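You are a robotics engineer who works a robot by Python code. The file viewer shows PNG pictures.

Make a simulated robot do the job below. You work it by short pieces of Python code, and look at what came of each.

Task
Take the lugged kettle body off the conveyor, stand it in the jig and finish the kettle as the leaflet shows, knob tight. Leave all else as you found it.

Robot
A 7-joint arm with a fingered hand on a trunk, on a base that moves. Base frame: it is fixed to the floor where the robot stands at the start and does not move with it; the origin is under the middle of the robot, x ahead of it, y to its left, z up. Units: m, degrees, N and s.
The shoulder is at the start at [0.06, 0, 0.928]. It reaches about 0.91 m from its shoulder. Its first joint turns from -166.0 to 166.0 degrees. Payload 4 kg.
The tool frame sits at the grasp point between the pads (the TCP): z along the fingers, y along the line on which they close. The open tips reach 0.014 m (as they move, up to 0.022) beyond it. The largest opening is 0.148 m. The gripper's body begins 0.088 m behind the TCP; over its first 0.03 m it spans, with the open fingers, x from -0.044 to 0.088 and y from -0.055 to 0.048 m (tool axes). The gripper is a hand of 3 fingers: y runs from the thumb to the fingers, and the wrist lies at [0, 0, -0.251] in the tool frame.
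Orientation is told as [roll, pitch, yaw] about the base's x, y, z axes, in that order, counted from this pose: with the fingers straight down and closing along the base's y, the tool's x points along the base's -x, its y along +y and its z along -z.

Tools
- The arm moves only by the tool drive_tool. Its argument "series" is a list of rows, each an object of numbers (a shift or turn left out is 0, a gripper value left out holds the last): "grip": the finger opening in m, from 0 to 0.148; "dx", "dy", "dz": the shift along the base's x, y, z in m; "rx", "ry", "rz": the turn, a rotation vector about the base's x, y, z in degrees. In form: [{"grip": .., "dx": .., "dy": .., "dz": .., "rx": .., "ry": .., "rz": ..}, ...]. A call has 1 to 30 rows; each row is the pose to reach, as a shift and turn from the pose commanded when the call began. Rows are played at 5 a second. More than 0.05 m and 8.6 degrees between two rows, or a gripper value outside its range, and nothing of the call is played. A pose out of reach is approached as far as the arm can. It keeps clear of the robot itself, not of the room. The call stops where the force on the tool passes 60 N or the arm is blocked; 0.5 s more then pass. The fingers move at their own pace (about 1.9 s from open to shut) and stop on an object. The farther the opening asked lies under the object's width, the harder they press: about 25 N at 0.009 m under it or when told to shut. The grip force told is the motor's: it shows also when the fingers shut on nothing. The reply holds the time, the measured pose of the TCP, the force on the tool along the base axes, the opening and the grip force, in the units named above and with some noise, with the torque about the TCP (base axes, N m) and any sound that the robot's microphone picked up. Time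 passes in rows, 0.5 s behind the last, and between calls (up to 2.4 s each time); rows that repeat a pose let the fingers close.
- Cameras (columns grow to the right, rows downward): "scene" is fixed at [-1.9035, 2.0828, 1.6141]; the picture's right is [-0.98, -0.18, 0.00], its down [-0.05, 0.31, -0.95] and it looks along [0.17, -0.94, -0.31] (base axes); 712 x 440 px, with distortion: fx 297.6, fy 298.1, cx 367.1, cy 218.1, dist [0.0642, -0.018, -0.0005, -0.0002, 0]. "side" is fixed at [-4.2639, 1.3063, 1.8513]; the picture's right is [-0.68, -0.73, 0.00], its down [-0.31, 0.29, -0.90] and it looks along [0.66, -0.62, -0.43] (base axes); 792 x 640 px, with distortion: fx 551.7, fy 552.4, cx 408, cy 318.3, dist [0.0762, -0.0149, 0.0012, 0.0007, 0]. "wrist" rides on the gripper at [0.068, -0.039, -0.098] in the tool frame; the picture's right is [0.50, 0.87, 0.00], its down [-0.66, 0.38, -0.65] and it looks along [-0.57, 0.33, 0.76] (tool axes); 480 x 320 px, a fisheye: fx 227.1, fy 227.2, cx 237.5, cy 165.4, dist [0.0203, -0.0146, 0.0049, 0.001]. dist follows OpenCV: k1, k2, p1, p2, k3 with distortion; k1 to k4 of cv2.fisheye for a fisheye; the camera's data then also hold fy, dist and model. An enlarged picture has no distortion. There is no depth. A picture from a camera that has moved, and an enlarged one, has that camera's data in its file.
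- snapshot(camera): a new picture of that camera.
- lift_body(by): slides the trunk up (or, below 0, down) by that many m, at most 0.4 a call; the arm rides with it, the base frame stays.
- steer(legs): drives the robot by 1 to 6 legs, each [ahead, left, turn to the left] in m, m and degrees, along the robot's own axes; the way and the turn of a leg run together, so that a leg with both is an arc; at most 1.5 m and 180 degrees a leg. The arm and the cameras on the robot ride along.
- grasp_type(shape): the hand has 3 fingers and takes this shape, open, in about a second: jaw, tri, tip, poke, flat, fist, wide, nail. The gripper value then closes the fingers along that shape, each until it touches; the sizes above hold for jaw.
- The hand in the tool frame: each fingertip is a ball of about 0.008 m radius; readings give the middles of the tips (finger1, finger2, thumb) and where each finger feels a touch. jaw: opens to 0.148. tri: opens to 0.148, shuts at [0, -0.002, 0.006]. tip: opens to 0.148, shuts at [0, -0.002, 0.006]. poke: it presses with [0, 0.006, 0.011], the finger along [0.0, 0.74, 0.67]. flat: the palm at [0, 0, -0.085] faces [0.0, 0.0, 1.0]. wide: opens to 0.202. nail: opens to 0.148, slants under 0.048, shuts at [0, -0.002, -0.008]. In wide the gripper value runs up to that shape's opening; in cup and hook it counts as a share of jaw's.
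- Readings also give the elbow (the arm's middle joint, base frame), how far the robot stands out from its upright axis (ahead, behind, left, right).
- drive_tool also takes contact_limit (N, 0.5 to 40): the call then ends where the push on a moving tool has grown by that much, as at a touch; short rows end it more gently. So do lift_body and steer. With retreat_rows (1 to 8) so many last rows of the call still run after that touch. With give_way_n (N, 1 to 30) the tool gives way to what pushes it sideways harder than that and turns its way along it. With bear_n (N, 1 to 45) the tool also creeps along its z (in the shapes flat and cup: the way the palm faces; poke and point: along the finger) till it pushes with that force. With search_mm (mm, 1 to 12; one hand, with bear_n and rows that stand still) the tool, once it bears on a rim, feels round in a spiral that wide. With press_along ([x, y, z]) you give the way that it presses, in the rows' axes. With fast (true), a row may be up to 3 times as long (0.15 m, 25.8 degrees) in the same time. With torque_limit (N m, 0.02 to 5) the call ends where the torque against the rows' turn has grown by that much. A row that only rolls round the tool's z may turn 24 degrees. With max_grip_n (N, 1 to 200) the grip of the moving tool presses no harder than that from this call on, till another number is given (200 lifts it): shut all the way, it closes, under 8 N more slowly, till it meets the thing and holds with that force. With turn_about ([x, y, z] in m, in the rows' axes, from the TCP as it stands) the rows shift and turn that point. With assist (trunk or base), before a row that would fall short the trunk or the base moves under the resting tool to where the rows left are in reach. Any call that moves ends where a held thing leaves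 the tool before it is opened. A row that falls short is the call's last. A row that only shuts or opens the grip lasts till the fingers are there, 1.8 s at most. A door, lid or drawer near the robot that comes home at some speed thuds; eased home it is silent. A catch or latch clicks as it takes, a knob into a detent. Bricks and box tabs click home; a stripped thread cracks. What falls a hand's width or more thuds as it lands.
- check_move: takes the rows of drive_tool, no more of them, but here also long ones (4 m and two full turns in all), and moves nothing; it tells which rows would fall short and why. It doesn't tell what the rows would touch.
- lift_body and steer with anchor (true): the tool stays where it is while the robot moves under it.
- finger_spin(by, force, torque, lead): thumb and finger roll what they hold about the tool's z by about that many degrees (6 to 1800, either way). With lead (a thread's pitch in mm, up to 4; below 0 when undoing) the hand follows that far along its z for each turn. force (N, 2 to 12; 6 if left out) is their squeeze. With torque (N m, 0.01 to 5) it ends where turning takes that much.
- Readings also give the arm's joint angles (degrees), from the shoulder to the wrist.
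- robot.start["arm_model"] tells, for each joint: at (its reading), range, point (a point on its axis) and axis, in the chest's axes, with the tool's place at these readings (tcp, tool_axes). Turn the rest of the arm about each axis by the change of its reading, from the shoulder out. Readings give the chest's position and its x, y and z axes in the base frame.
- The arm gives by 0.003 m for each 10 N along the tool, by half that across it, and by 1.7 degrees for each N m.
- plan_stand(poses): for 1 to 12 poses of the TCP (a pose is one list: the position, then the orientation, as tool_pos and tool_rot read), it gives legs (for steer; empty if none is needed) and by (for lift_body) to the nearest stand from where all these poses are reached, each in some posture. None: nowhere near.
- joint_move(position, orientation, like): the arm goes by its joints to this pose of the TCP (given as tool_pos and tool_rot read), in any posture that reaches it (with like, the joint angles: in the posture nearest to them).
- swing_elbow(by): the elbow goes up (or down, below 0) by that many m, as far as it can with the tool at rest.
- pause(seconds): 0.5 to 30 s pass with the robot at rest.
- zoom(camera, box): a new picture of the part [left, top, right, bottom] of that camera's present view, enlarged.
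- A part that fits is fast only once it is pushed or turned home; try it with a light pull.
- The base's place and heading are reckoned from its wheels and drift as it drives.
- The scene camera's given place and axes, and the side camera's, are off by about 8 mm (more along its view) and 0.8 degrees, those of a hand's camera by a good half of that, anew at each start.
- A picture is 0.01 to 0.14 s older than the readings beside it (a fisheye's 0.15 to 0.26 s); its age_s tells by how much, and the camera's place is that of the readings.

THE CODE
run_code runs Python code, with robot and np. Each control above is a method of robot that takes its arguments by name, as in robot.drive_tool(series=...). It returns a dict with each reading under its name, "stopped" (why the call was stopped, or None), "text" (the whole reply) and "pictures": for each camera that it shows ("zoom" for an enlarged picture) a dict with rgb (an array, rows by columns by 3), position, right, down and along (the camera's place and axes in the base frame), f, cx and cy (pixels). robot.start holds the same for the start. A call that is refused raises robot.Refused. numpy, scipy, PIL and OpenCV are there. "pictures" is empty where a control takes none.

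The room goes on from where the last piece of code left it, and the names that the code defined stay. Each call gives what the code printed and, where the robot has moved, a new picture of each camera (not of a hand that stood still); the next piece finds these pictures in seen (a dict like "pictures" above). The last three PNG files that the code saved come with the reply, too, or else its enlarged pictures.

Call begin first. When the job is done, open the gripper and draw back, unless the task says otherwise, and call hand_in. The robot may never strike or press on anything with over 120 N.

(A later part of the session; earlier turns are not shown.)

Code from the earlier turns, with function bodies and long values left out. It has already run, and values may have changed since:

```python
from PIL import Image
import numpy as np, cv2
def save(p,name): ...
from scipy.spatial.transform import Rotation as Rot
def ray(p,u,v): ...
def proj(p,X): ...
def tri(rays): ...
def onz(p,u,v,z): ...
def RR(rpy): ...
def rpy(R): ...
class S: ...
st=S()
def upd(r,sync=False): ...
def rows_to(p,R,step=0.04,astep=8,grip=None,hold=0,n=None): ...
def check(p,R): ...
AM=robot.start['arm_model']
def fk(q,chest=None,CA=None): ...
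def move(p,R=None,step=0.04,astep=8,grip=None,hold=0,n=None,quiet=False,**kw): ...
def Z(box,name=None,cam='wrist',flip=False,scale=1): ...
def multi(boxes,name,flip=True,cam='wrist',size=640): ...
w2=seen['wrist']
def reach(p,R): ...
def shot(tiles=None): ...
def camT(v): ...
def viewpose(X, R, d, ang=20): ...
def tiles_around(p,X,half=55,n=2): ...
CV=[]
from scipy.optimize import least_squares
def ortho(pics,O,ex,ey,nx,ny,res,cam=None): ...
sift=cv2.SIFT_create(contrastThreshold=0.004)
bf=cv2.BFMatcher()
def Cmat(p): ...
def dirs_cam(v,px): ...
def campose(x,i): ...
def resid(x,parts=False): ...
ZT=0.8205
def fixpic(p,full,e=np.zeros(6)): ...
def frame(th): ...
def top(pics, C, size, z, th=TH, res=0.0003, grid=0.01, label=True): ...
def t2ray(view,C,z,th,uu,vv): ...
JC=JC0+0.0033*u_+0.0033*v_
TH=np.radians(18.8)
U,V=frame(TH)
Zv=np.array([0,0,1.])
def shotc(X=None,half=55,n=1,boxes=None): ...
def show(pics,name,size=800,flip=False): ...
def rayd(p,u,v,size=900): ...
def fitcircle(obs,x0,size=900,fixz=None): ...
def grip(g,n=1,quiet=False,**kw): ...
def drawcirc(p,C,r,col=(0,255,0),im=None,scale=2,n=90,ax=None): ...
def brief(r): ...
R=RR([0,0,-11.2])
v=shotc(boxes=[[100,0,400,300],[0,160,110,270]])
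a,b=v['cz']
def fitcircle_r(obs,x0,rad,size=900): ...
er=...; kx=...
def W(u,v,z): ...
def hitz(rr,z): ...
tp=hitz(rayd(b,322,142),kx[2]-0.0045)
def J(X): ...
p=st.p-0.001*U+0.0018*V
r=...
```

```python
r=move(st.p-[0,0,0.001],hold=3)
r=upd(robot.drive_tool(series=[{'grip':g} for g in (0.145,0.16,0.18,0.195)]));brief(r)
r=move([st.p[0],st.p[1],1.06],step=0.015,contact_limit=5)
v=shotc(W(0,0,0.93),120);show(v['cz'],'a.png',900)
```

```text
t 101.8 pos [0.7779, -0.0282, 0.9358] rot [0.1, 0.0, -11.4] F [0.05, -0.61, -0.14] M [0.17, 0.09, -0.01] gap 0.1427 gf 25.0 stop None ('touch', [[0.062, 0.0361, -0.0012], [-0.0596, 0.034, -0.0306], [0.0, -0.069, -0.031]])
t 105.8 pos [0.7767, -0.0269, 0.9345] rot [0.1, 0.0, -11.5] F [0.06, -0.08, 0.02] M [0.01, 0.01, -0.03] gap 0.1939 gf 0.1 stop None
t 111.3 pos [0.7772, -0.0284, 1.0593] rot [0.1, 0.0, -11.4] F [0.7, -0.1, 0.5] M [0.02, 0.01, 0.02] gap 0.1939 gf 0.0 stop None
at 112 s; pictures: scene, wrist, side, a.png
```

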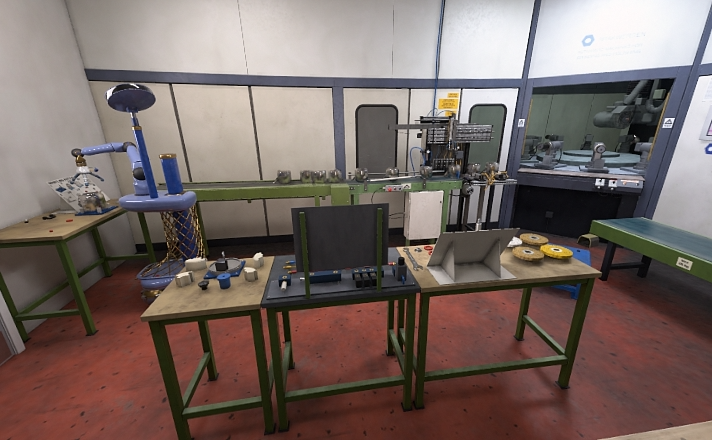

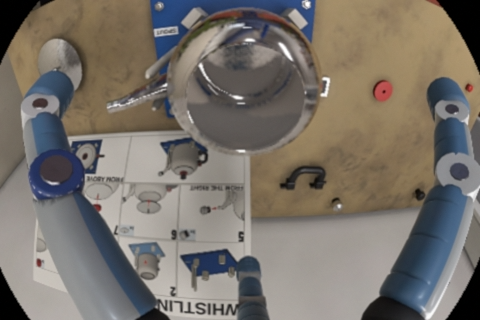

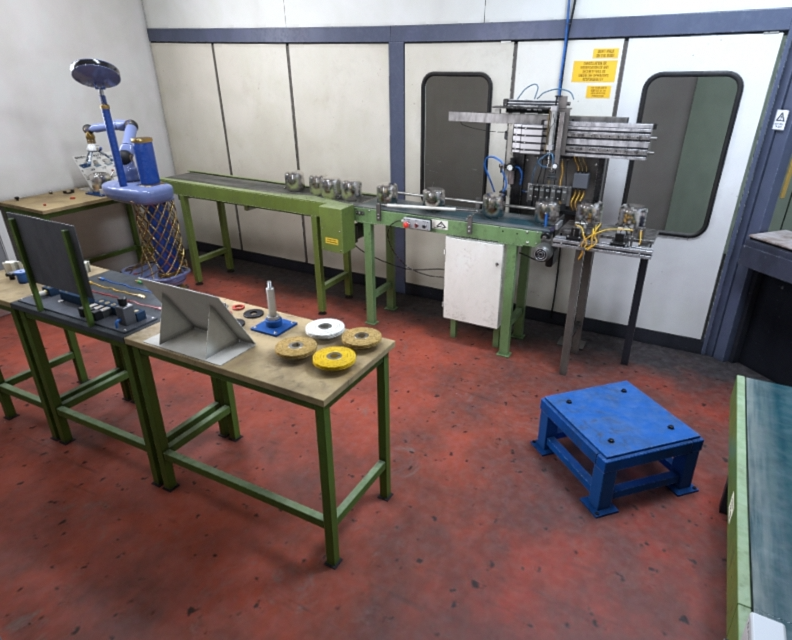

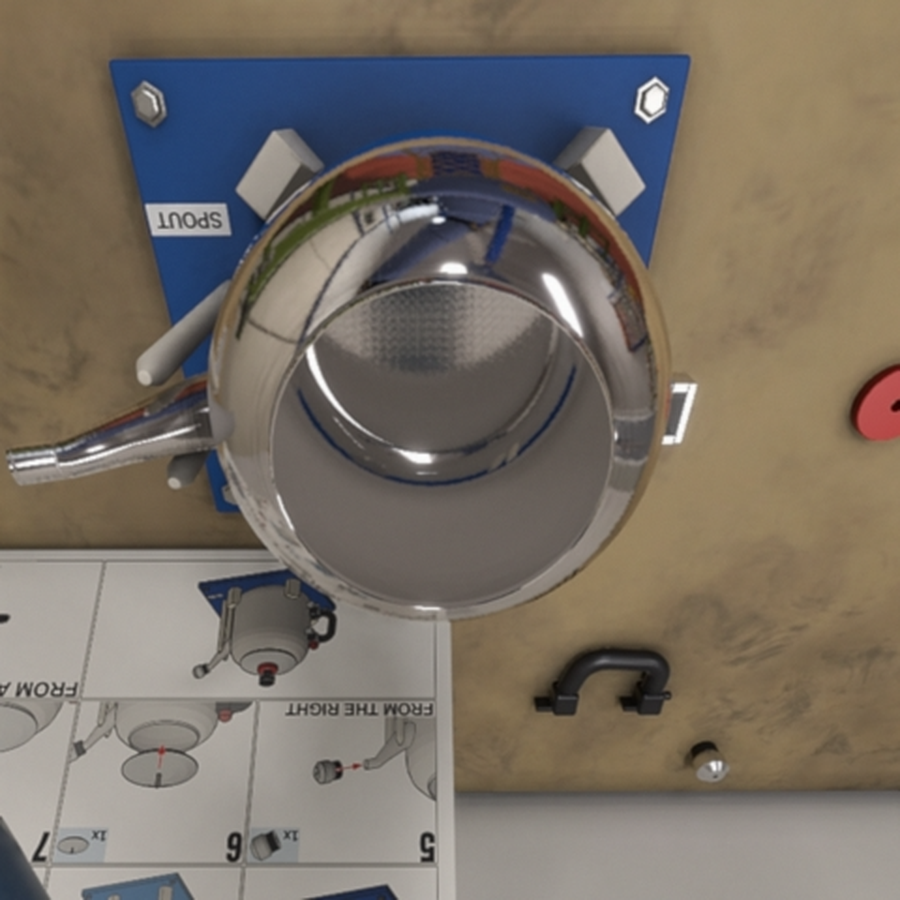

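```python
r=move(W(0,0.08,1.08))
r=upd(robot.grasp_type(shape='jaw'))
LUG=W(0,0.085,0.905)
LV=[]
for rp,d,a in [((0,0,-101),0.24,30),((0,0,-40),0.24,25),((0,0,-160),0.24,25)]:
    R=RR(rp);p=viewpose(LUG,R,d,a);ok,t=reach(p,R);print(J(p),ok,t)
    if ok:
        r=move(p,R);print(r['joint angles']);LV.append(shotc(LUG+[0,0,0.005],40))
show([v['cz'][0] for v in LV],'a.png',640)
```

```text
t 113.0 pos [0.7532, 0.0502, 1.079] rot [-0.2, 0.1, -11.0] F [-0.3, -0.2, -0.4] M [0.01, -0.02, -0.02] gap 0.1939 gf 0.2 stop None
[-0.0004  0.1266  1.0148] True every row is in reach
t 116.8 pos [0.7375, 0.0938, 1.0151] rot [0.0, -0.3, -100.7] F [0.2, -0.1, 0.5] M [-0.01, -0.04, -0.01] gap 0.148 gf 0.0 stop None
[-138.2, -41.6, -113.6, 105.4, -43.1, 63.2, 72.2]
[-0.0203  0.0959  1.0245] True every row is in reach
t 119.3 pos [0.7293, 0.0565, 1.0244] rot [0.1, 0.1, -39.7] F [-0.3, 0.2, 0.7] M [0.03, 0.04, -0.04] gap 0.148 gf 0.0 stop None
[-125.6, -48.9, -99.1, 110.3, -52.2, 70.1, 15.9]
[0.0196 0.0971 1.0245] True every row is in reach
t 123.4 pos [0.7659, 0.0715, 1.0242] rot [-0.3, -0.1, -159.8] F [0.5, 0.6, -0.4] M [0.01, 0.05, 0.01] gap 0.148 gf 0.1 stop None
[-140.3, -37.6, -122.6, 100.9, -35.4, 61.8, 120.4]
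at 124 s; pictures: scene, wrist, side, a.png
```

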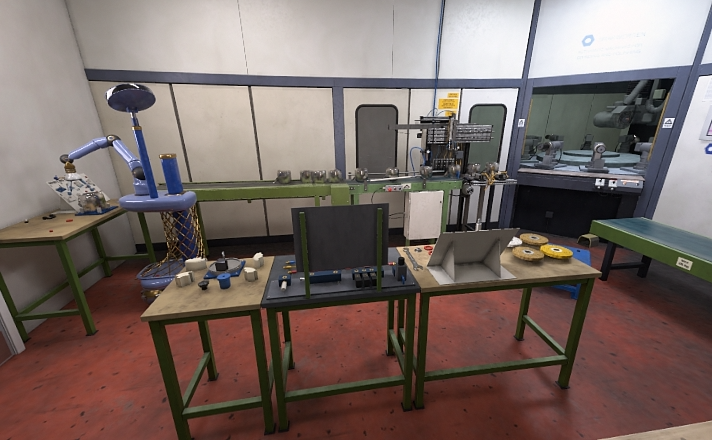

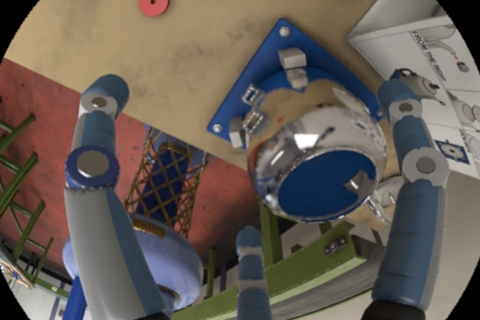

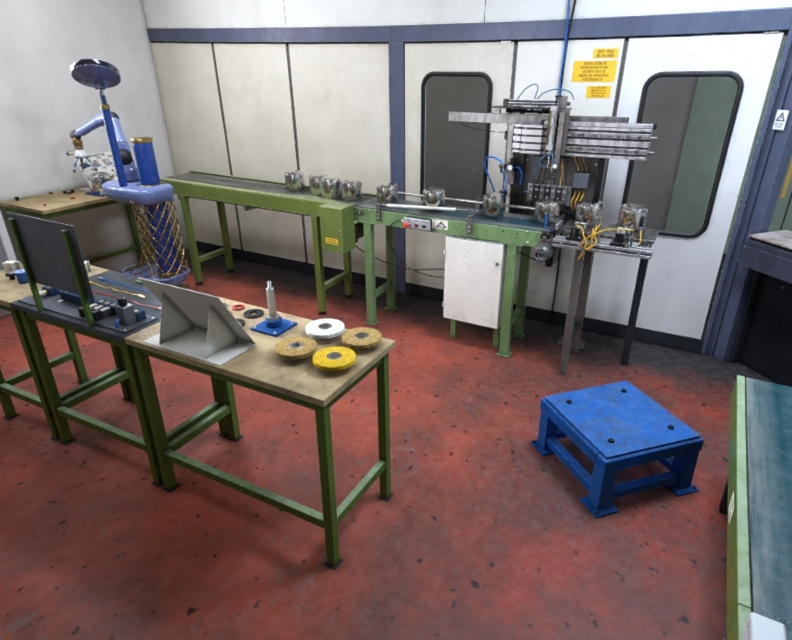

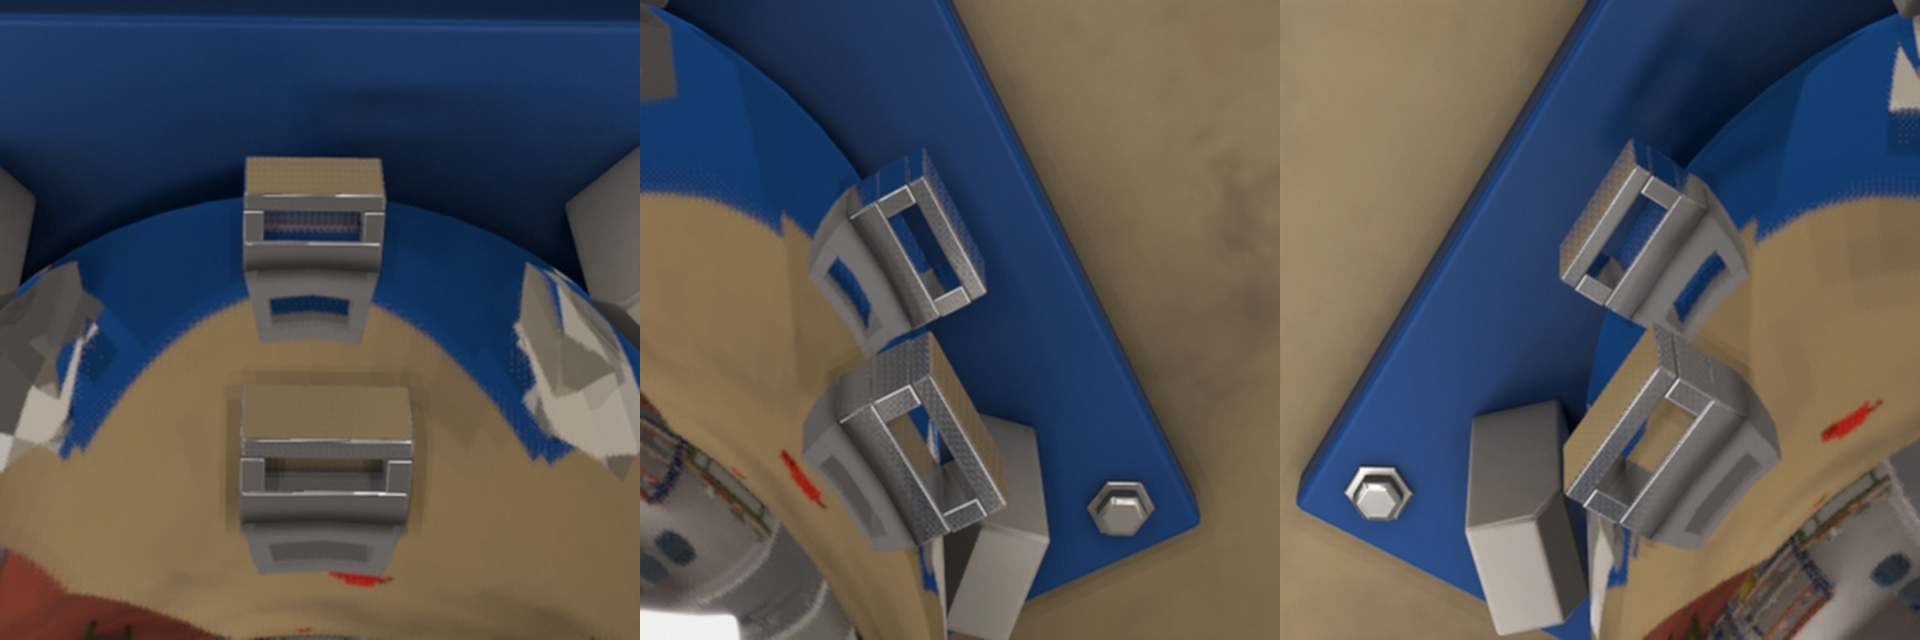

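```python
A=[v['cz'][0] for v in LV]
def T3(pics,pts,size=640):
    X,e=tri([rayd(p,*q,size) for p,q in zip(pics,pts) if q is not None]);return X,e
for n,pts in dict(up_m=[(241,443),(291,376),(285,497)],up_p=[(412,439),(365,504),(379,371)],lo_m=[(244,196),(284,176),(281,278)],lo_p=[(385,197),(346,291),(360,167)],
  slot_om=[(265,458),(274,389),(314,490)],slot_op=[(387,458),(336,500),(386,397)],slot_im=[(265,493),(246,407),(340,510)],slot_ip=[(385,493),(306,515),(414,413)],up_bot=[(242,386),(291,333),None]).items():
    X,e=T3(A,pts);print(n,J(X),e)
r=move(W(0.02,0.15,1.06),RR([0,0,-90]))
print(J(onz(fixpic(w2,w2),289,140,0.83)))
HC=onz(fixpic(w2,w2),289,140,0.83)
HV=[]
for rp,d,a in [((0,0,-60),0.26,25),((0,0,-11),0.26,30),((0,0,40),0.26,25)]:
    R=RR(rp);p=viewpose(HC,R,d,a);ok,t=reach(p,R);print(J(p),ok,t)
```

```text
up_m [-0.0093  0.0851  0.9359] [0.0005, 0.0006, 0.001]
up_p [0.0112 0.085  0.9352] [0.0009, 0.0005, 0.0013]
lo_m [-0.0093  0.085   0.8732] [0.0005, 0.0006, 0.0009]
lo_p [0.0115 0.0848 0.8729] [0.0007, 0.0008, 0.0014]
slot_om [-0.0071  0.0818  0.934 ] [0.0006, 0.0008, 0.001]
slot_op [0.0087 0.0822 0.9353] [0.0009, 0.0005, 0.0011]
slot_im [-0.0072  0.0779  0.9355] [0.0007, 0.001, 0.0009]
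slot_ip [0.0087 0.0779 0.9359] [0.0005, 0.0004, 0.0007]
up_bot [-0.0093  0.086   0.9246] [0.0003, 0.0003]
t 126.1 pos [0.7484, 0.1209, 1.0591] rot [-0.3, -0.1, -89.5] F [0.1, 0.0, -0.5] M [0.0, -0.01, -0.02] gap 0.148 gf 0.2 stop None
[0.2323 0.1231 0.83  ]
[0.2114 0.1466 0.9676] False would fall short: row 6 (row 6: joint 1, 2 at its end (1 is at the shoulder); short by 0.02 m and 3.0 degrees; another posture of the arm reaches the last pose; with assist the robot looks for a place from which the rows are in reach)
[0.1807 0.1227 0.9572] True every row is in reach
[0.2127 0.0984 0.9676] True every row is in reach
at 126 s; pictures: scene, wrist, side
```

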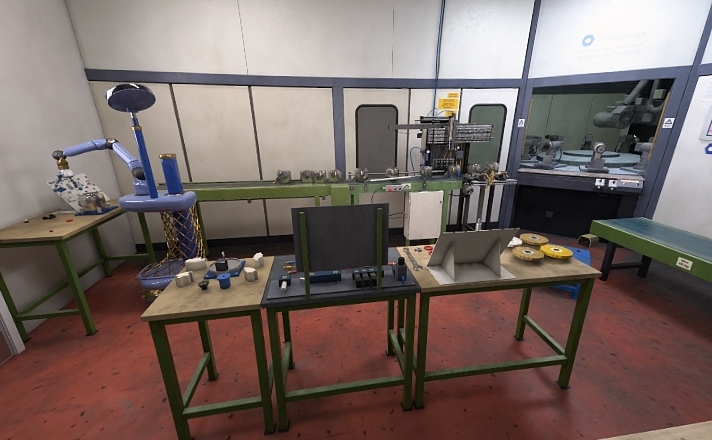

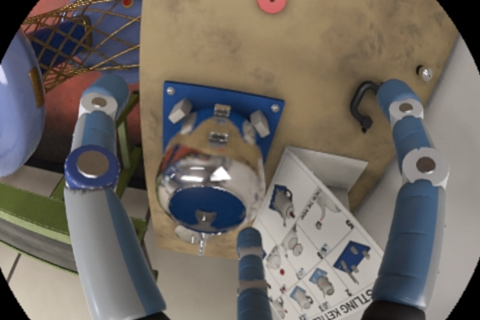

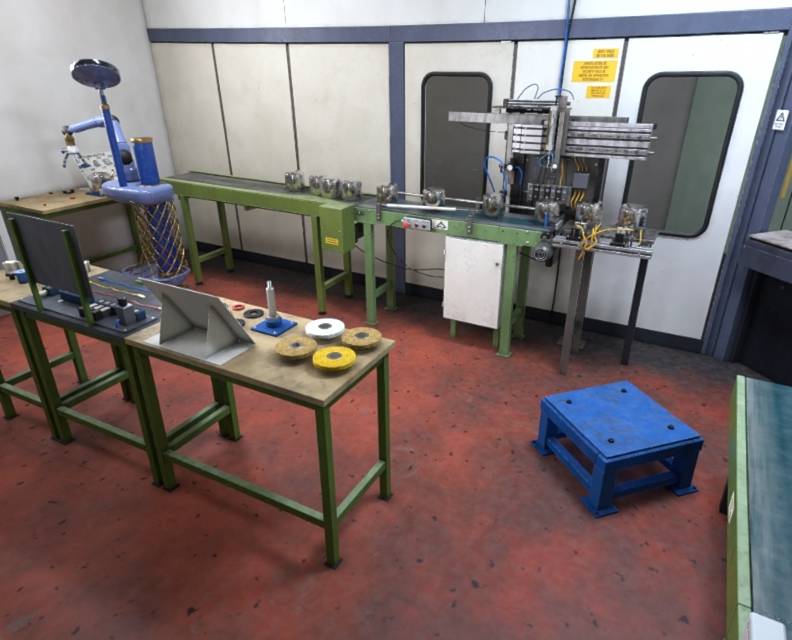

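```python
LO=np.array([r_[0] for r_ in AM['range']]);HI=np.array([r_[1] for r_ in AM['range']])
def ik(p,R,q0,chest=None,CA=None,w=0.0005):
    q0=np.array(q0,float)
    def f(q):
        pp,RR_,_=fk(q,chest,CA)
        return np.r_[(pp-p)*10,Rot.from_matrix(RR_@R.T).as_rotvec()*2,(q-q0)*w*0.1]
    s=least_squares(f,np.clip(q0,LO+0.1,HI-0.1),bounds=(LO,HI),x_scale=30)
    pp,R2,pts=fk(s.x,chest,CA)
    return s.x,np.linalg.norm(pp-p),np.degrees(Rot.from_matrix(R2@R.T).magnitude()),pts
print(st.last['joint angles'],fk(st.last['joint angles'])[0],st.last['tool_pos'])
for q0 in ([0,30,0,90,0,60,0],[0,30,0,90,0,-60,0],[30,30,40,90,0,60,0]):
    for p,rp in [(W(0,0.15,1.15),(0,0,-11)),(W(0.18,0.12,0.96),(0,0,-11))]:
        q,e1,e2,pts=ik(p,RR(rp),q0);print(np.round(q),round(e1,4),round(e2,2),J(pts[3]))
```

```text
[-140.2, -45.5, -106.2, 96.7, -45.3, 74.1, 63.6] [0.7496 0.122  1.0571] [0.7484, 0.1209, 1.0591]
[ -0.  15.  11.  92.  -3.  73. -47.] 0.0 0.0 [-0.3121  0.0793  1.46  ]
[  1.  58.  10.  54.  -9.  69. -51.] 0.0 0.0 [-0.1317  0.0765  1.2934]
[ -1.  15.  10.  92.  -3.  73. -47.] 0.0 0.0 [-0.3123  0.0802  1.46  ]
[  0.  58.   8.  54.  -7.  69. -52.] 0.0 0.0 [-0.1321  0.0805  1.2939]
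[ 29.  21.  48.  92. -16.  75. -36.] 0.0 0.0 [-0.2978  0.0291  1.4516]
[ 10.  61.  30.  54. -28.  72. -43.] 0.0 0.0 [-0.1277  0.0422  1.2826]
at 126 s; pictures: none, as the robot has not moved
```

```python
r=move(W(-0.05,0.15,1.22),RR([0,0,-11]))
def jmove(p,R,like=None):
    kw={}
    if like is not None: kw['like']=[float(a) for a in like]
    r=robot.joint_move(position=[float(a) for a in p],orientation=[float(a) for a in rpy(R)],**kw)
    st.last=r;st.p=np.array(p,float);st.R=R.copy();upd(r);brief(r);print(r['joint angles']);return r
q,e1,e2,pts=ik(st.p,st.R,[0,15,10,92,0,73,-47]);print(q,e1)
try: r=jmove(st.p,st.R,q)
except robot.Refused as ex: print(ex)
```

```text
t 128.6 pos [0.6832, 0.0993, 1.2207] rot [0.0, -0.2, -10.9] F [0.1, 0.1, -0.5] M [0.0, -0.03, 0.01] gap 0.148 gf 0.1 stop None
[ -0.4837   5.6642  10.5084  91.8468  -1.0301  82.5788 -47.3444] 5.284670151078267e-08
t 132.2 pos [0.6816, 0.0985, 1.2204] rot [0.1, -0.2, -11.1] F [0.8, -0.6, -1.0] M [0.01, -0.03, 0.0] gap 0.148 gf 0.1 stop None
[-5.8, 5.7, 4.9, 92.1, -0.6, 82.0, -47.7]
at 132 s; pictures: scene, wrist, side
```

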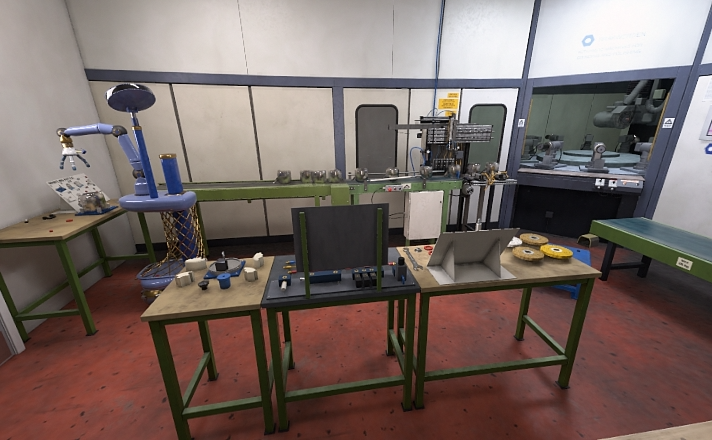

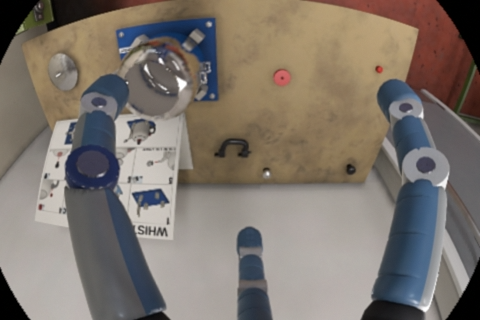

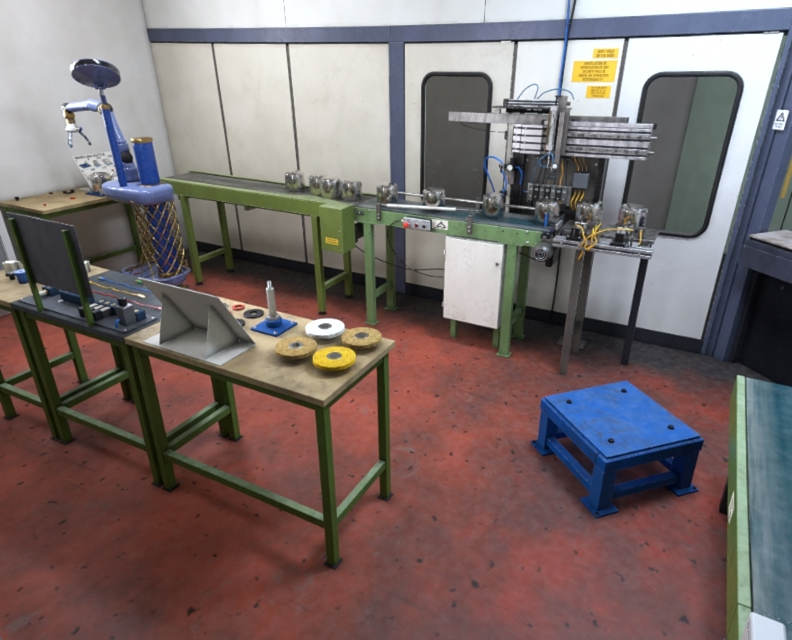

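```python
v=shotc()
for n,uv,z in [('handle',(232,149),0.83),('whistle',(267,174),0.83),('knob',(351,169),0.835),('disc',(282,77),0.825),('cap',(379,69),0.826),('lid',(63,71),0.83),('leafletBL',(185,110),0.822)]:
    print(n,J(onz(v['cf'],*uv,z)))
HC=onz(v['cf'],232,149,0.83)
r=move(W(0.12,0.16,1.08))
HV=[]
for rp,p in [((0,0,-11),W(0.19,0.135,0.96)),((0,0,-80),W(0.225,0.18,0.96)),((0,0,-150),W(0.245,0.16,0.97))]:
    R=RR(rp);ok,t=reach(p,R);print(J(p),ok,t)
    if ok:
        r=move(p,R);print(r['joint angles']);HV.append(shotc(HC,62))
show([v['cz'][0] for v in HV],'a.png',640)
```

```text
handle [0.2297 0.1255 0.83  ]
whistle [0.3198 0.2262 0.83  ]
knob [0.2958 0.4872 0.835 ]
disc [0.0315 0.2388 0.825 ]
cap [-0.0158  0.4787  0.826 ]
lid [-0.0296 -0.3059  0.83  ]
leafletBL [0.1166 0.0123 0.822 ]
t 134.4 pos [0.8413, 0.1614, 1.0815] rot [-0.1, 0.0, -11.1] F [0.6, 0.5, 0.5] M [-0.02, -0.01, -0.01] gap 0.148 gf 0.1 stop None
[0.19  0.135 0.96 ] True every row is in reach
t 135.7 pos [0.915, 0.1626, 0.9611] rot [-0.1, 0.0, -11.1] F [0.2, 0.5, 0.1] M [-0.01, 0.01, 0.02] gap 0.148 gf 0.1 stop None
[-1.4, 61.5, 7.6, 46.5, -7.0, 72.5, -51.2]
[0.225 0.18  0.96 ] False would fall short: row 8, 9 (row 8: the arm is stretched; short by 0.008 m and 8.0 degrees; no clear posture reaches the last pose from here; it does with the base 0.1 m ahead and 0.0 to the left; it does with the tool turned by [12.0, -9.0, 0.0] degrees about the base axes; with assist the robot looks for a place from which the rows are in reach)
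[0.245 0.16  0.97 ] False would fall short: row 11, 12, 13, 14, 15, 16, 17, 18 (row 11: the arm is stretched; short by 0.005 m and 8.0 degrees; no clear posture reaches the last pose from here; it does with the base 0.1 m ahead and 0.0 to the left; it does with the tool turned by [29.0, -8.0, 0.0] degrees about the base axes; with assist the robot looks for a place from which the rows are in reach)
at 136 s; pictures: scene, wrist, side, a.png
```

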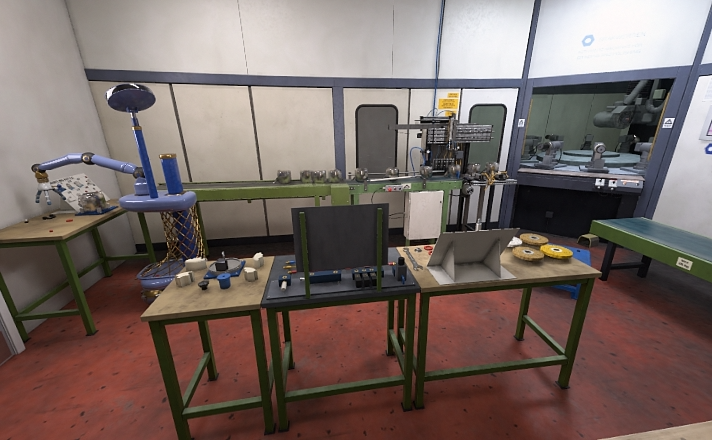

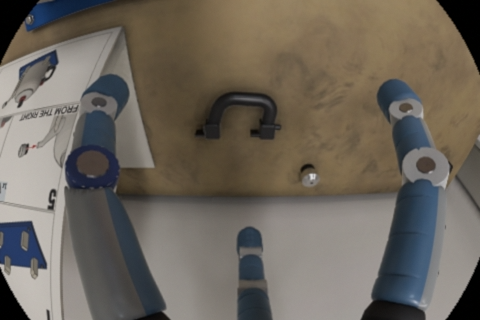

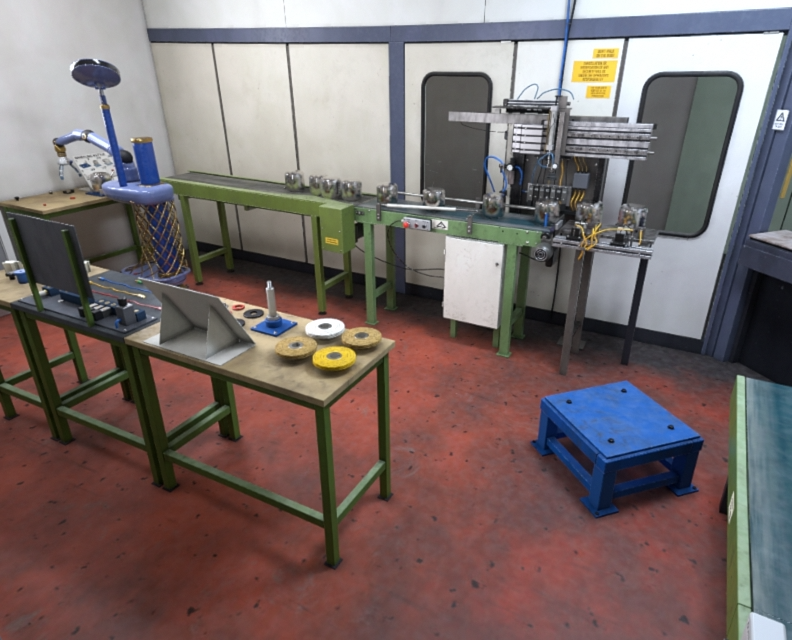

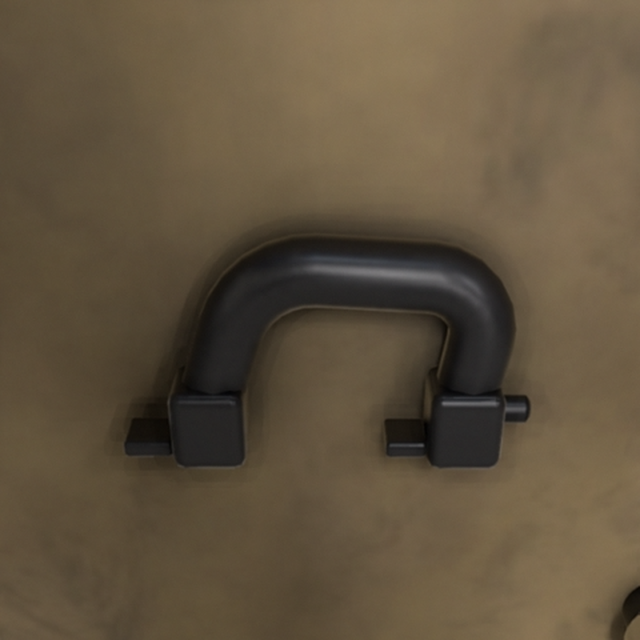

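```python
GRID4=[[125,0,255,130],[245,0,375,130],[125,110,255,240],[245,110,375,240]]
MV=[shotc(boxes=GRID4)]
for p,rp in [(W(0.12,0.28,1.02),(0,0,-11)),(W(-0.03,0.3,1.02),(0,0,-11)),(W(-0.03,0.42,1.02),(0,0,-11)),(W(0.08,0.4,1.02),(0,0,-11))]:
    R=RR(rp);ok,t=reach(p,R)
    if ok: move(p,R,quiet=True);MV.append(shotc(boxes=GRID4))
    else: print(t)
MU0,MV0,MRES=-0.16,-0.45,0.0006;MNX,MNY=950,1750
def jortho(pics): return ortho(pics,W(MU0,MV0,ZT),U,V,MNX,MNY,MRES)
def tablefeat(pics):
    im,m=jortho(pics)
    hsv=cv2.cvtColor(im,cv2.COLOR_RGB2HSV)
    tab=m&(hsv[...,0]>12)&(hsv[...,0]<26)&(hsv[...,1]>45)&(hsv[...,2]>45)
    tab=cv2.morphologyEx(tab.astype(np.uint8),cv2.MORPH_CLOSE,np.ones((7,7)))
    mm=cv2.erode(tab,np.ones((25,25)))
    g=cv2.GaussianBlur(cv2.cvtColor(im,cv2.COLOR_RGB2GRAY),(0,0),1.0)
    k,d=sift.detectAndCompute(g,mm)
    if d is None: return np.zeros((0,2)),np.zeros((0,128),np.float32),im
    keep=np.array([x.size<16 for x in k])
    return (np.array([x.pt for x in k])*MRES+[MU0,MV0])[keep],d[keep],im
MAP=[tablefeat(v['cz'])[:2] for v in CV]
def match(P,D,maxd=0.03):
    A=[];B=[]
    for Pm,Dm in MAP:
        if len(Pm)<2 or len(P)<2: continue
        for a,b in bf.knnMatch(D,Dm,k=2):
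            if a.distance<0.7*b.distance and np.linalg.norm(P[a.queryIdx]-Pm[a.trainIdx])<maxd: A.append(P[a.queryIdx]);B.append(Pm[a.trainIdx])
    return np.array(A),np.array(B)
def rigid(A,B):
    Mx,inl=cv2.estimateAffinePartial2D(A*1000,B*1000,ransacReprojThreshold=1.0);inl=inl.ravel()>0
    A=A[inl];B=B[inl];a=A.mean(0);b=B.mean(0);H=(A-a).T@(B-b)
    th=np.arctan2(H[0,1]-H[1,0],H[0,0]+H[1,1]);Rm=np.array([[np.cos(th),-np.sin(th)],[np.sin(th),np.cos(th)]])
    return Rm,b-Rm@a,th,inl.sum(),a,b-a,np.hypot(Mx[0,0],Mx[0,1])
for v in MV:
    P,D,im=tablefeat(v['cz']);A_,B_=match(P,D,0.006)
    if len(A_)>15:
        Rm,t,th,n,a,dd,s=rigid(A_,B_);print(len(P),n,a,dd*1000,np.degrees(th),s);P=P+dd
    else: print(len(P),'no match')
    MAP.append((P,D))
im,_=jortho([p for v in MV[1:] for p in v['cz']]);Image.fromarray(im).rotate(90,expand=True).transpose(Image.FLIP_LEFT_RIGHT).save('a.png')
```

```text
593 670 [0.2213 0.2419] [0.0991 0.1391] -0.08294035626859139 0.9989646185783577
1018 513 [0.2266 0.246 ] [-1.6146  0.5202] -0.021142080562926182 0.9983688860599964
1570 1330 [0.2024 0.2527] [0.8263 1.2676] -0.01221379558336911 1.004881292192573
1321 1173 [0.2349 0.2762] [0.035  0.5873] -0.011570780360056918 1.0020996539348141
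1153 1385 [0.2393 0.2952] [ 0.9985 -0.2916] 0.06879062415243135 1.0024063997619352
at 143 s; pictures: scene, wrist, side, a.png
```

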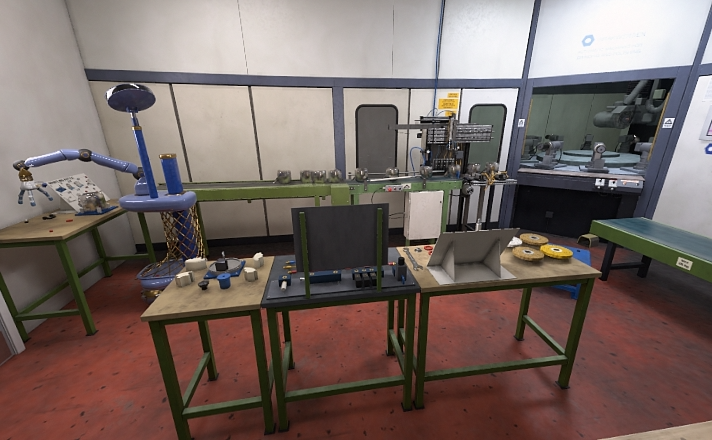

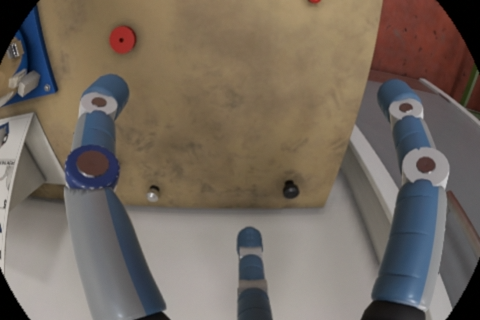

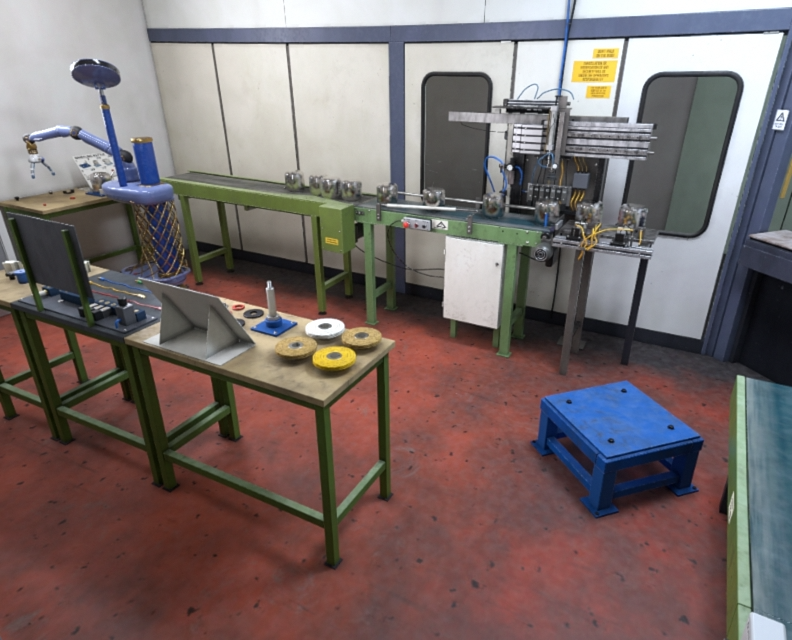

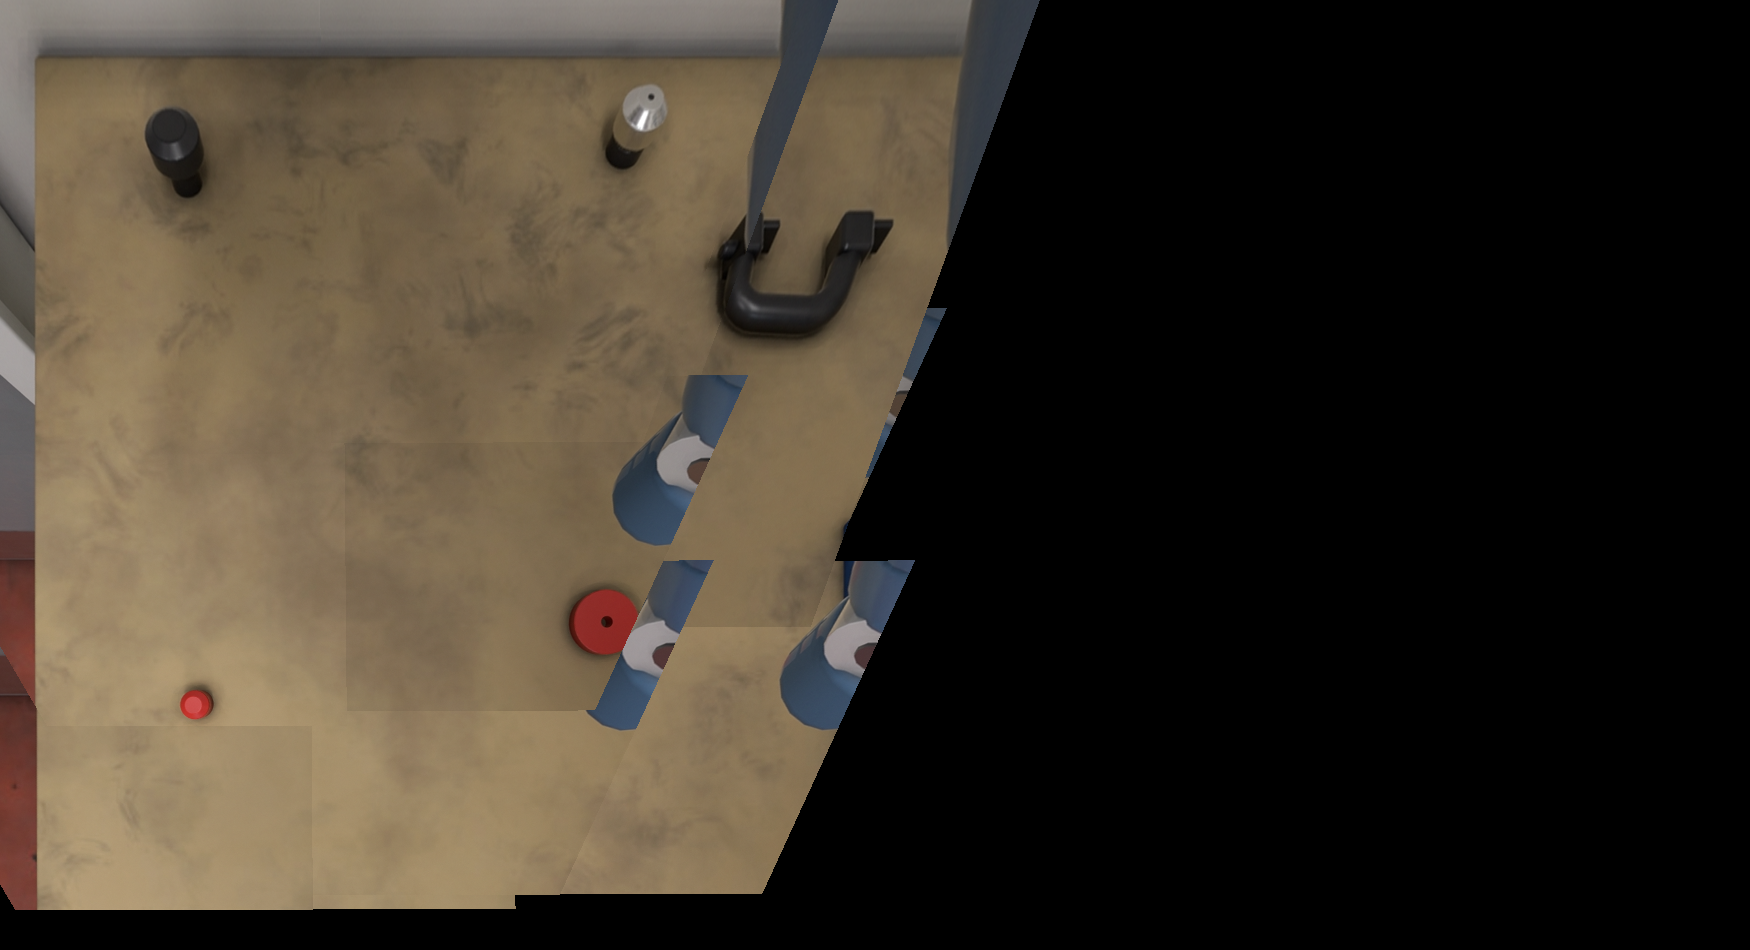

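```python
r=move(W(0.0,0.22,1.1),RR([0,0,-11]))
def basepose():
    b=st.last['robot x, y, heading'];return J([b[0],b[1],0])[:2],b[2]-np.degrees(TH)
print(basepose())
def drive_to(u,v,dh=0,**kw):
    b=st.last['robot x, y, heading'];h=np.radians(b[2]);d=W(u,v,0)[:2]-np.array(b[:2])
    legs=[]
    turn=np.degrees(TH)+dh-b[2]
    if abs(turn)>1: legs.append([0,0,float(turn)]);h+=np.radians(turn)
    legs.append([float(d@[np.cos(h),np.sin(h)]),float(d@[-np.sin(h),np.cos(h)]),0])
    r=upd(robot.steer(legs=legs,**kw),True);brief(r);print('base',basepose());return r
r=drive_to(-0.425,0.16)
def localize(v=None,apply=True):
    global JC,TH,U,V
    if v is None: v=shotc(boxes=GRID4)
    P,D,im=tablefeat(v['cz']);A_,B_=match(P,D,0.05)
    Rm,t,th,n,a,dd,s=rigid(A_,B_);print('loc',n,a,dd*1000,round(np.degrees(th),3),round(s,4))
    if apply:
        o=-Rm.T@t;JC=JC+U*o[0]+V*o[1];TH=TH-th;U,V=frame(TH)
    return v
v=localize();localize(v,False)
for sh in ('jaw','tri','tip','nail'):
    upd(robot.grasp_type(shape=sh))
    for g in (0.06,0.04,0.025,0.012):
        r=grip(g,n=2,quiet=True);print(sh,g,r['finger_gap'],r['fingertips'])
    globals()['pic_'+sh]=(robot.snapshot(camera='wrist')['pictures']['wrist'],Z([10,140,70,200],cam='scene'))
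show([globals()['pic_'+sh][0] for sh in ('jaw','tri','tip','nail')],'a.png',480)
show([globals()['pic_'+sh][1] for sh in ('jaw','tri','tip','nail')],'b.png',480)
```

```text
t 145.1 pos [0.7066, 0.1796, 1.1005] rot [0.2, -0.1, -11.2] F [0.7, -0.9, 0.7] M [-0.04, -0.01, 0.0] gap 0.148 gf 0.0 stop None
(array([-0.4974,  0.0668]), np.float64(1.8000000000000007))
t 147.1 pos [0.7571, 0.2826, 1.0998] rot [-0.1, 0.0, -12.7] F [0.6, 0.3, 0.3] M [0.01, 0.0, -0.03] gap 0.148 gf 0.0 stop None
base (array([-0.4195,  0.1641]), np.float64(0.1999999999999993))
loc 1515 [0.2402 0.2978] [-2.3297 -3.1735] -0.017 0.9988
loc 1642 [0.233  0.3012] [-0.0063  0.198 ] -0.039 1.0002
jaw 0.06 0.0604 [[0.0319, 0.0197, 0.0059], [-0.0329, 0.0194, 0.0062], [-0.0004, -0.0392, 0.0062]]
jaw 0.04 0.038 [[0.0217, 0.0132, 0.0049], [-0.0219, 0.0129, 0.0052], [-0.0004, -0.026, 0.0059]]
jaw 0.025 0.0259 [[0.0156, 0.009, 0.0046], [-0.0154, 0.0082, 0.0053], [0.0, -0.0194, 0.0054]]
jaw 0.012 0.0134 [[0.0124, 0.0068, 0.0063], [-0.0125, 0.0074, 0.0058], [0.0003, -0.014, 0.0052]]
tri 0.06 0.0607 [[0.0326, 0.0186, 0.0055], [-0.0318, 0.0191, 0.0061], [0.0002, -0.038, 0.0063]]
tri 0.04 0.0398 [[0.0224, 0.0132, 0.006], [-0.0227, 0.0134, 0.0057], [0.0001, -0.027, 0.0044]]
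tri 0.025 0.0238 [[0.0163, 0.0089, 0.0068], [-0.0157, 0.0097, 0.006], [0.0004, -0.0197, 0.0056]]
tri 0.012 0.0118 [[0.0103, 0.0057, 0.005], [-0.0098, 0.0063, 0.0053], [-0.0002, -0.013, 0.006]]
tip 0.06 0.0601 [[0.0325, 0.0193, 0.006], [-0.0319, 0.0184, 0.006], [-0.0003, -0.0382, 0.0055]]
tip 0.04 0.0405 [[0.0238, 0.0144, 0.0054], [-0.0231, 0.0137, 0.0065], [0.0013, -0.0271, 0.0047]]
tip 0.025 0.0259 [[0.017, 0.0098, 0.0053], [-0.0171, 0.0104, 0.0053], [0.0003, -0.0203, 0.0065]]
tip 0.012 0.0118 [[0.0116, 0.0067, 0.0057], [-0.0129, 0.0069, 0.0058], [-0.0005, -0.0145, 0.0051]]
nail 0.06 0.0601 [[0.0307, 0.0184, -0.0018], [-0.0309, 0.0171, -0.0017], [0.0, -0.0384, 0.0004]]
nail 0.04 0.0398 [[0.0237, 0.0144, -0.007], [-0.024, 0.0143, -0.0077], [0.0001, -0.0283, -0.0084]]
nail 0.025 0.0244 [[0.0176, 0.0098, -0.0073], [-0.0183, 0.0106, -0.0079], [-0.0004, -0.0193, -0.0074]]
nail 0.012 0.0122 [[0.011, 0.0061, -0.0091], [-0.0113, 0.0059, -0.0085], [-0.0006, -0.0141, -0.009]]
at 177 s; pictures: scene, wrist, side, a.png, b.png
```

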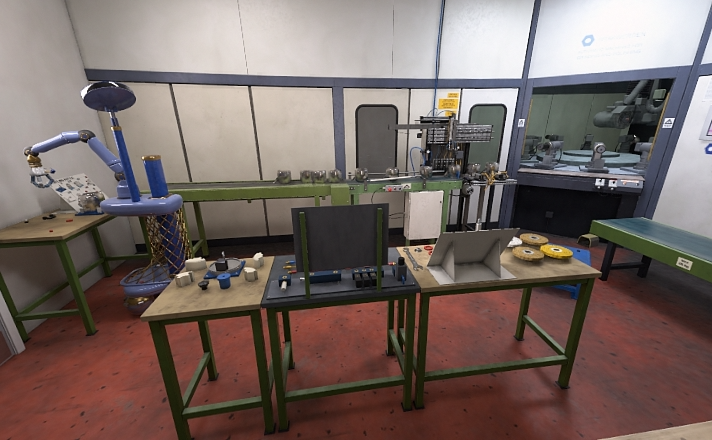

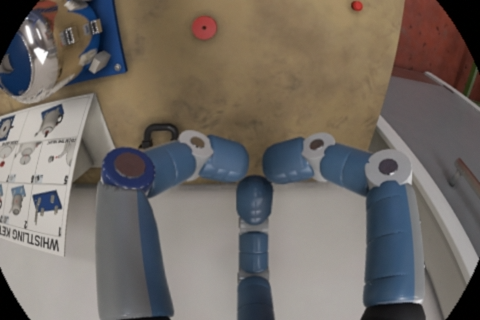

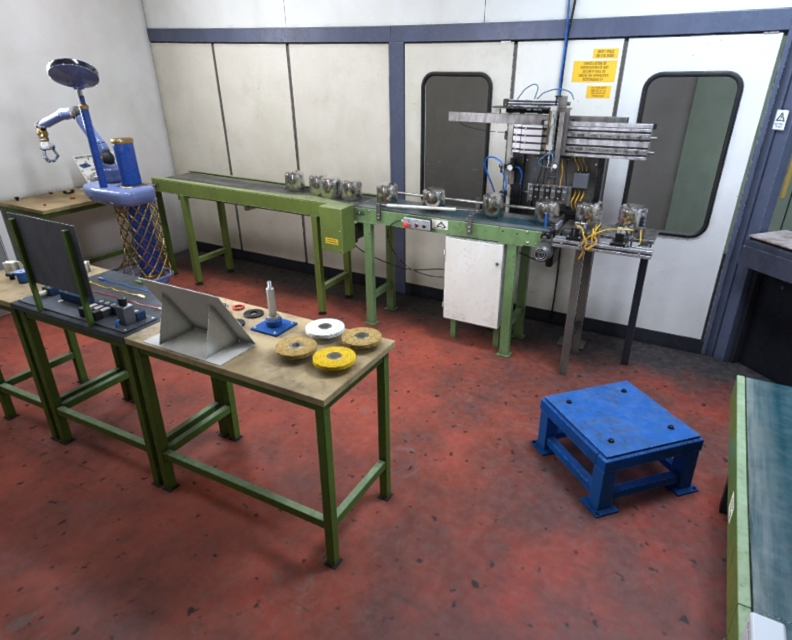

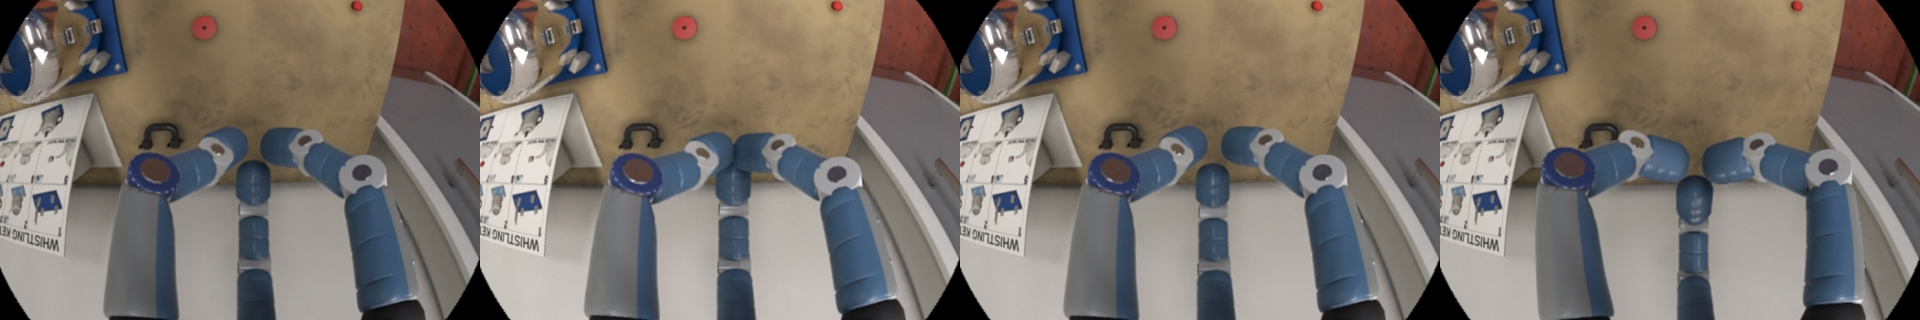

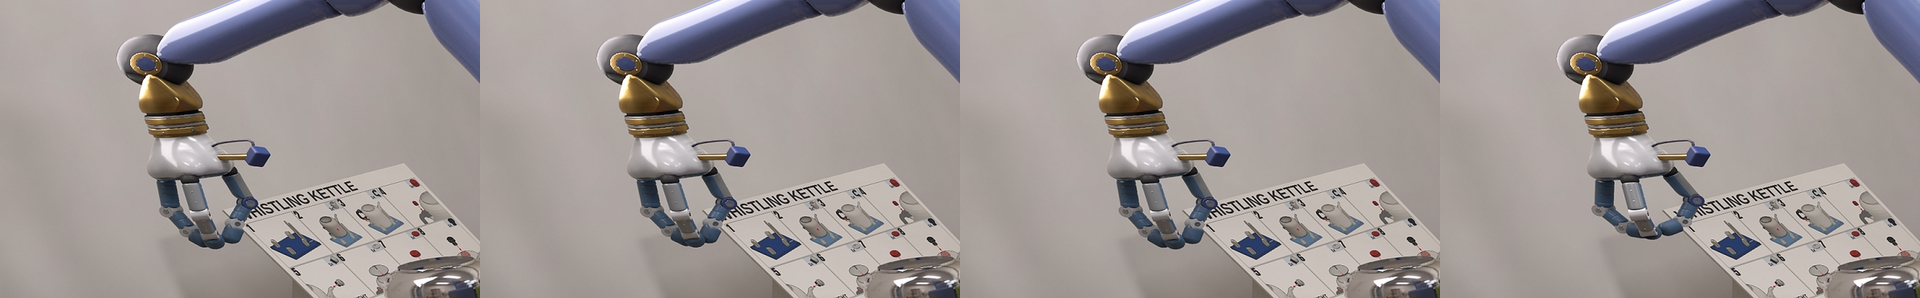

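```python
upd(robot.grasp_type(shape='jaw'))
HC=W(0.2297,0.1255,0.83)
HV=[]
for rp,p in [((0,0,-11),W(0.20,0.135,0.95)),((0,0,-80),W(0.225,0.18,0.95)),((0,0,-140),W(0.24,0.16,0.95))]:
    R=RR(rp);ok,t=reach(p,R);print(J(p),ok,t)
    if ok:
        r=move(p,R);print(r['joint angles']);HV.append(shotc(HC,58))
show([v['cz'][0] for v in HV],'a.png',640)
Image.fromarray(np.hstack([top(v['cz'],HC,0.12,0.8385,th=TH,res=0.0002) for v in HV])).save('b.png')
```

```text
[0.2   0.135 0.95 ] True every row is in reach
t 179.8 pos [0.9271, 0.168, 0.9498] rot [0.1, -0.1, -11.1] F [0.8, 1.0, -0.1] M [-0.02, -0.03, 0.02] gap 0.1473 gf 0.1 stop None
[6.7, 47.6, 6.9, 75.8, -6.1, 56.8, -58.7]
[0.225 0.18  0.95 ] True every row is in reach
t 182.6 pos [0.936, 0.2181, 0.9498] rot [0.0, -0.3, -80.2] F [0.3, 0.0, 1.1] M [0.01, -0.02, 0.0] gap 0.1473 gf 0.0 stop None
[-6.5, 52.5, -8.0, 66.5, 7.0, 61.5, 7.2]
[0.24 0.16 0.95] True every row is in reach
t 185.0 pos [0.9554, 0.2055, 0.9495] rot [0.0, -0.1, -140.3] F [0.5, -0.5, -0.7] M [-0.03, -0.01, -0.01] gap 0.1473 gf 0.2 stop None
[-9.9, 56.5, -20.0, 60.8, 18.2, 65.6, 59.9]
at 185 s; pictures: scene, wrist, side, a.png, b.png
```

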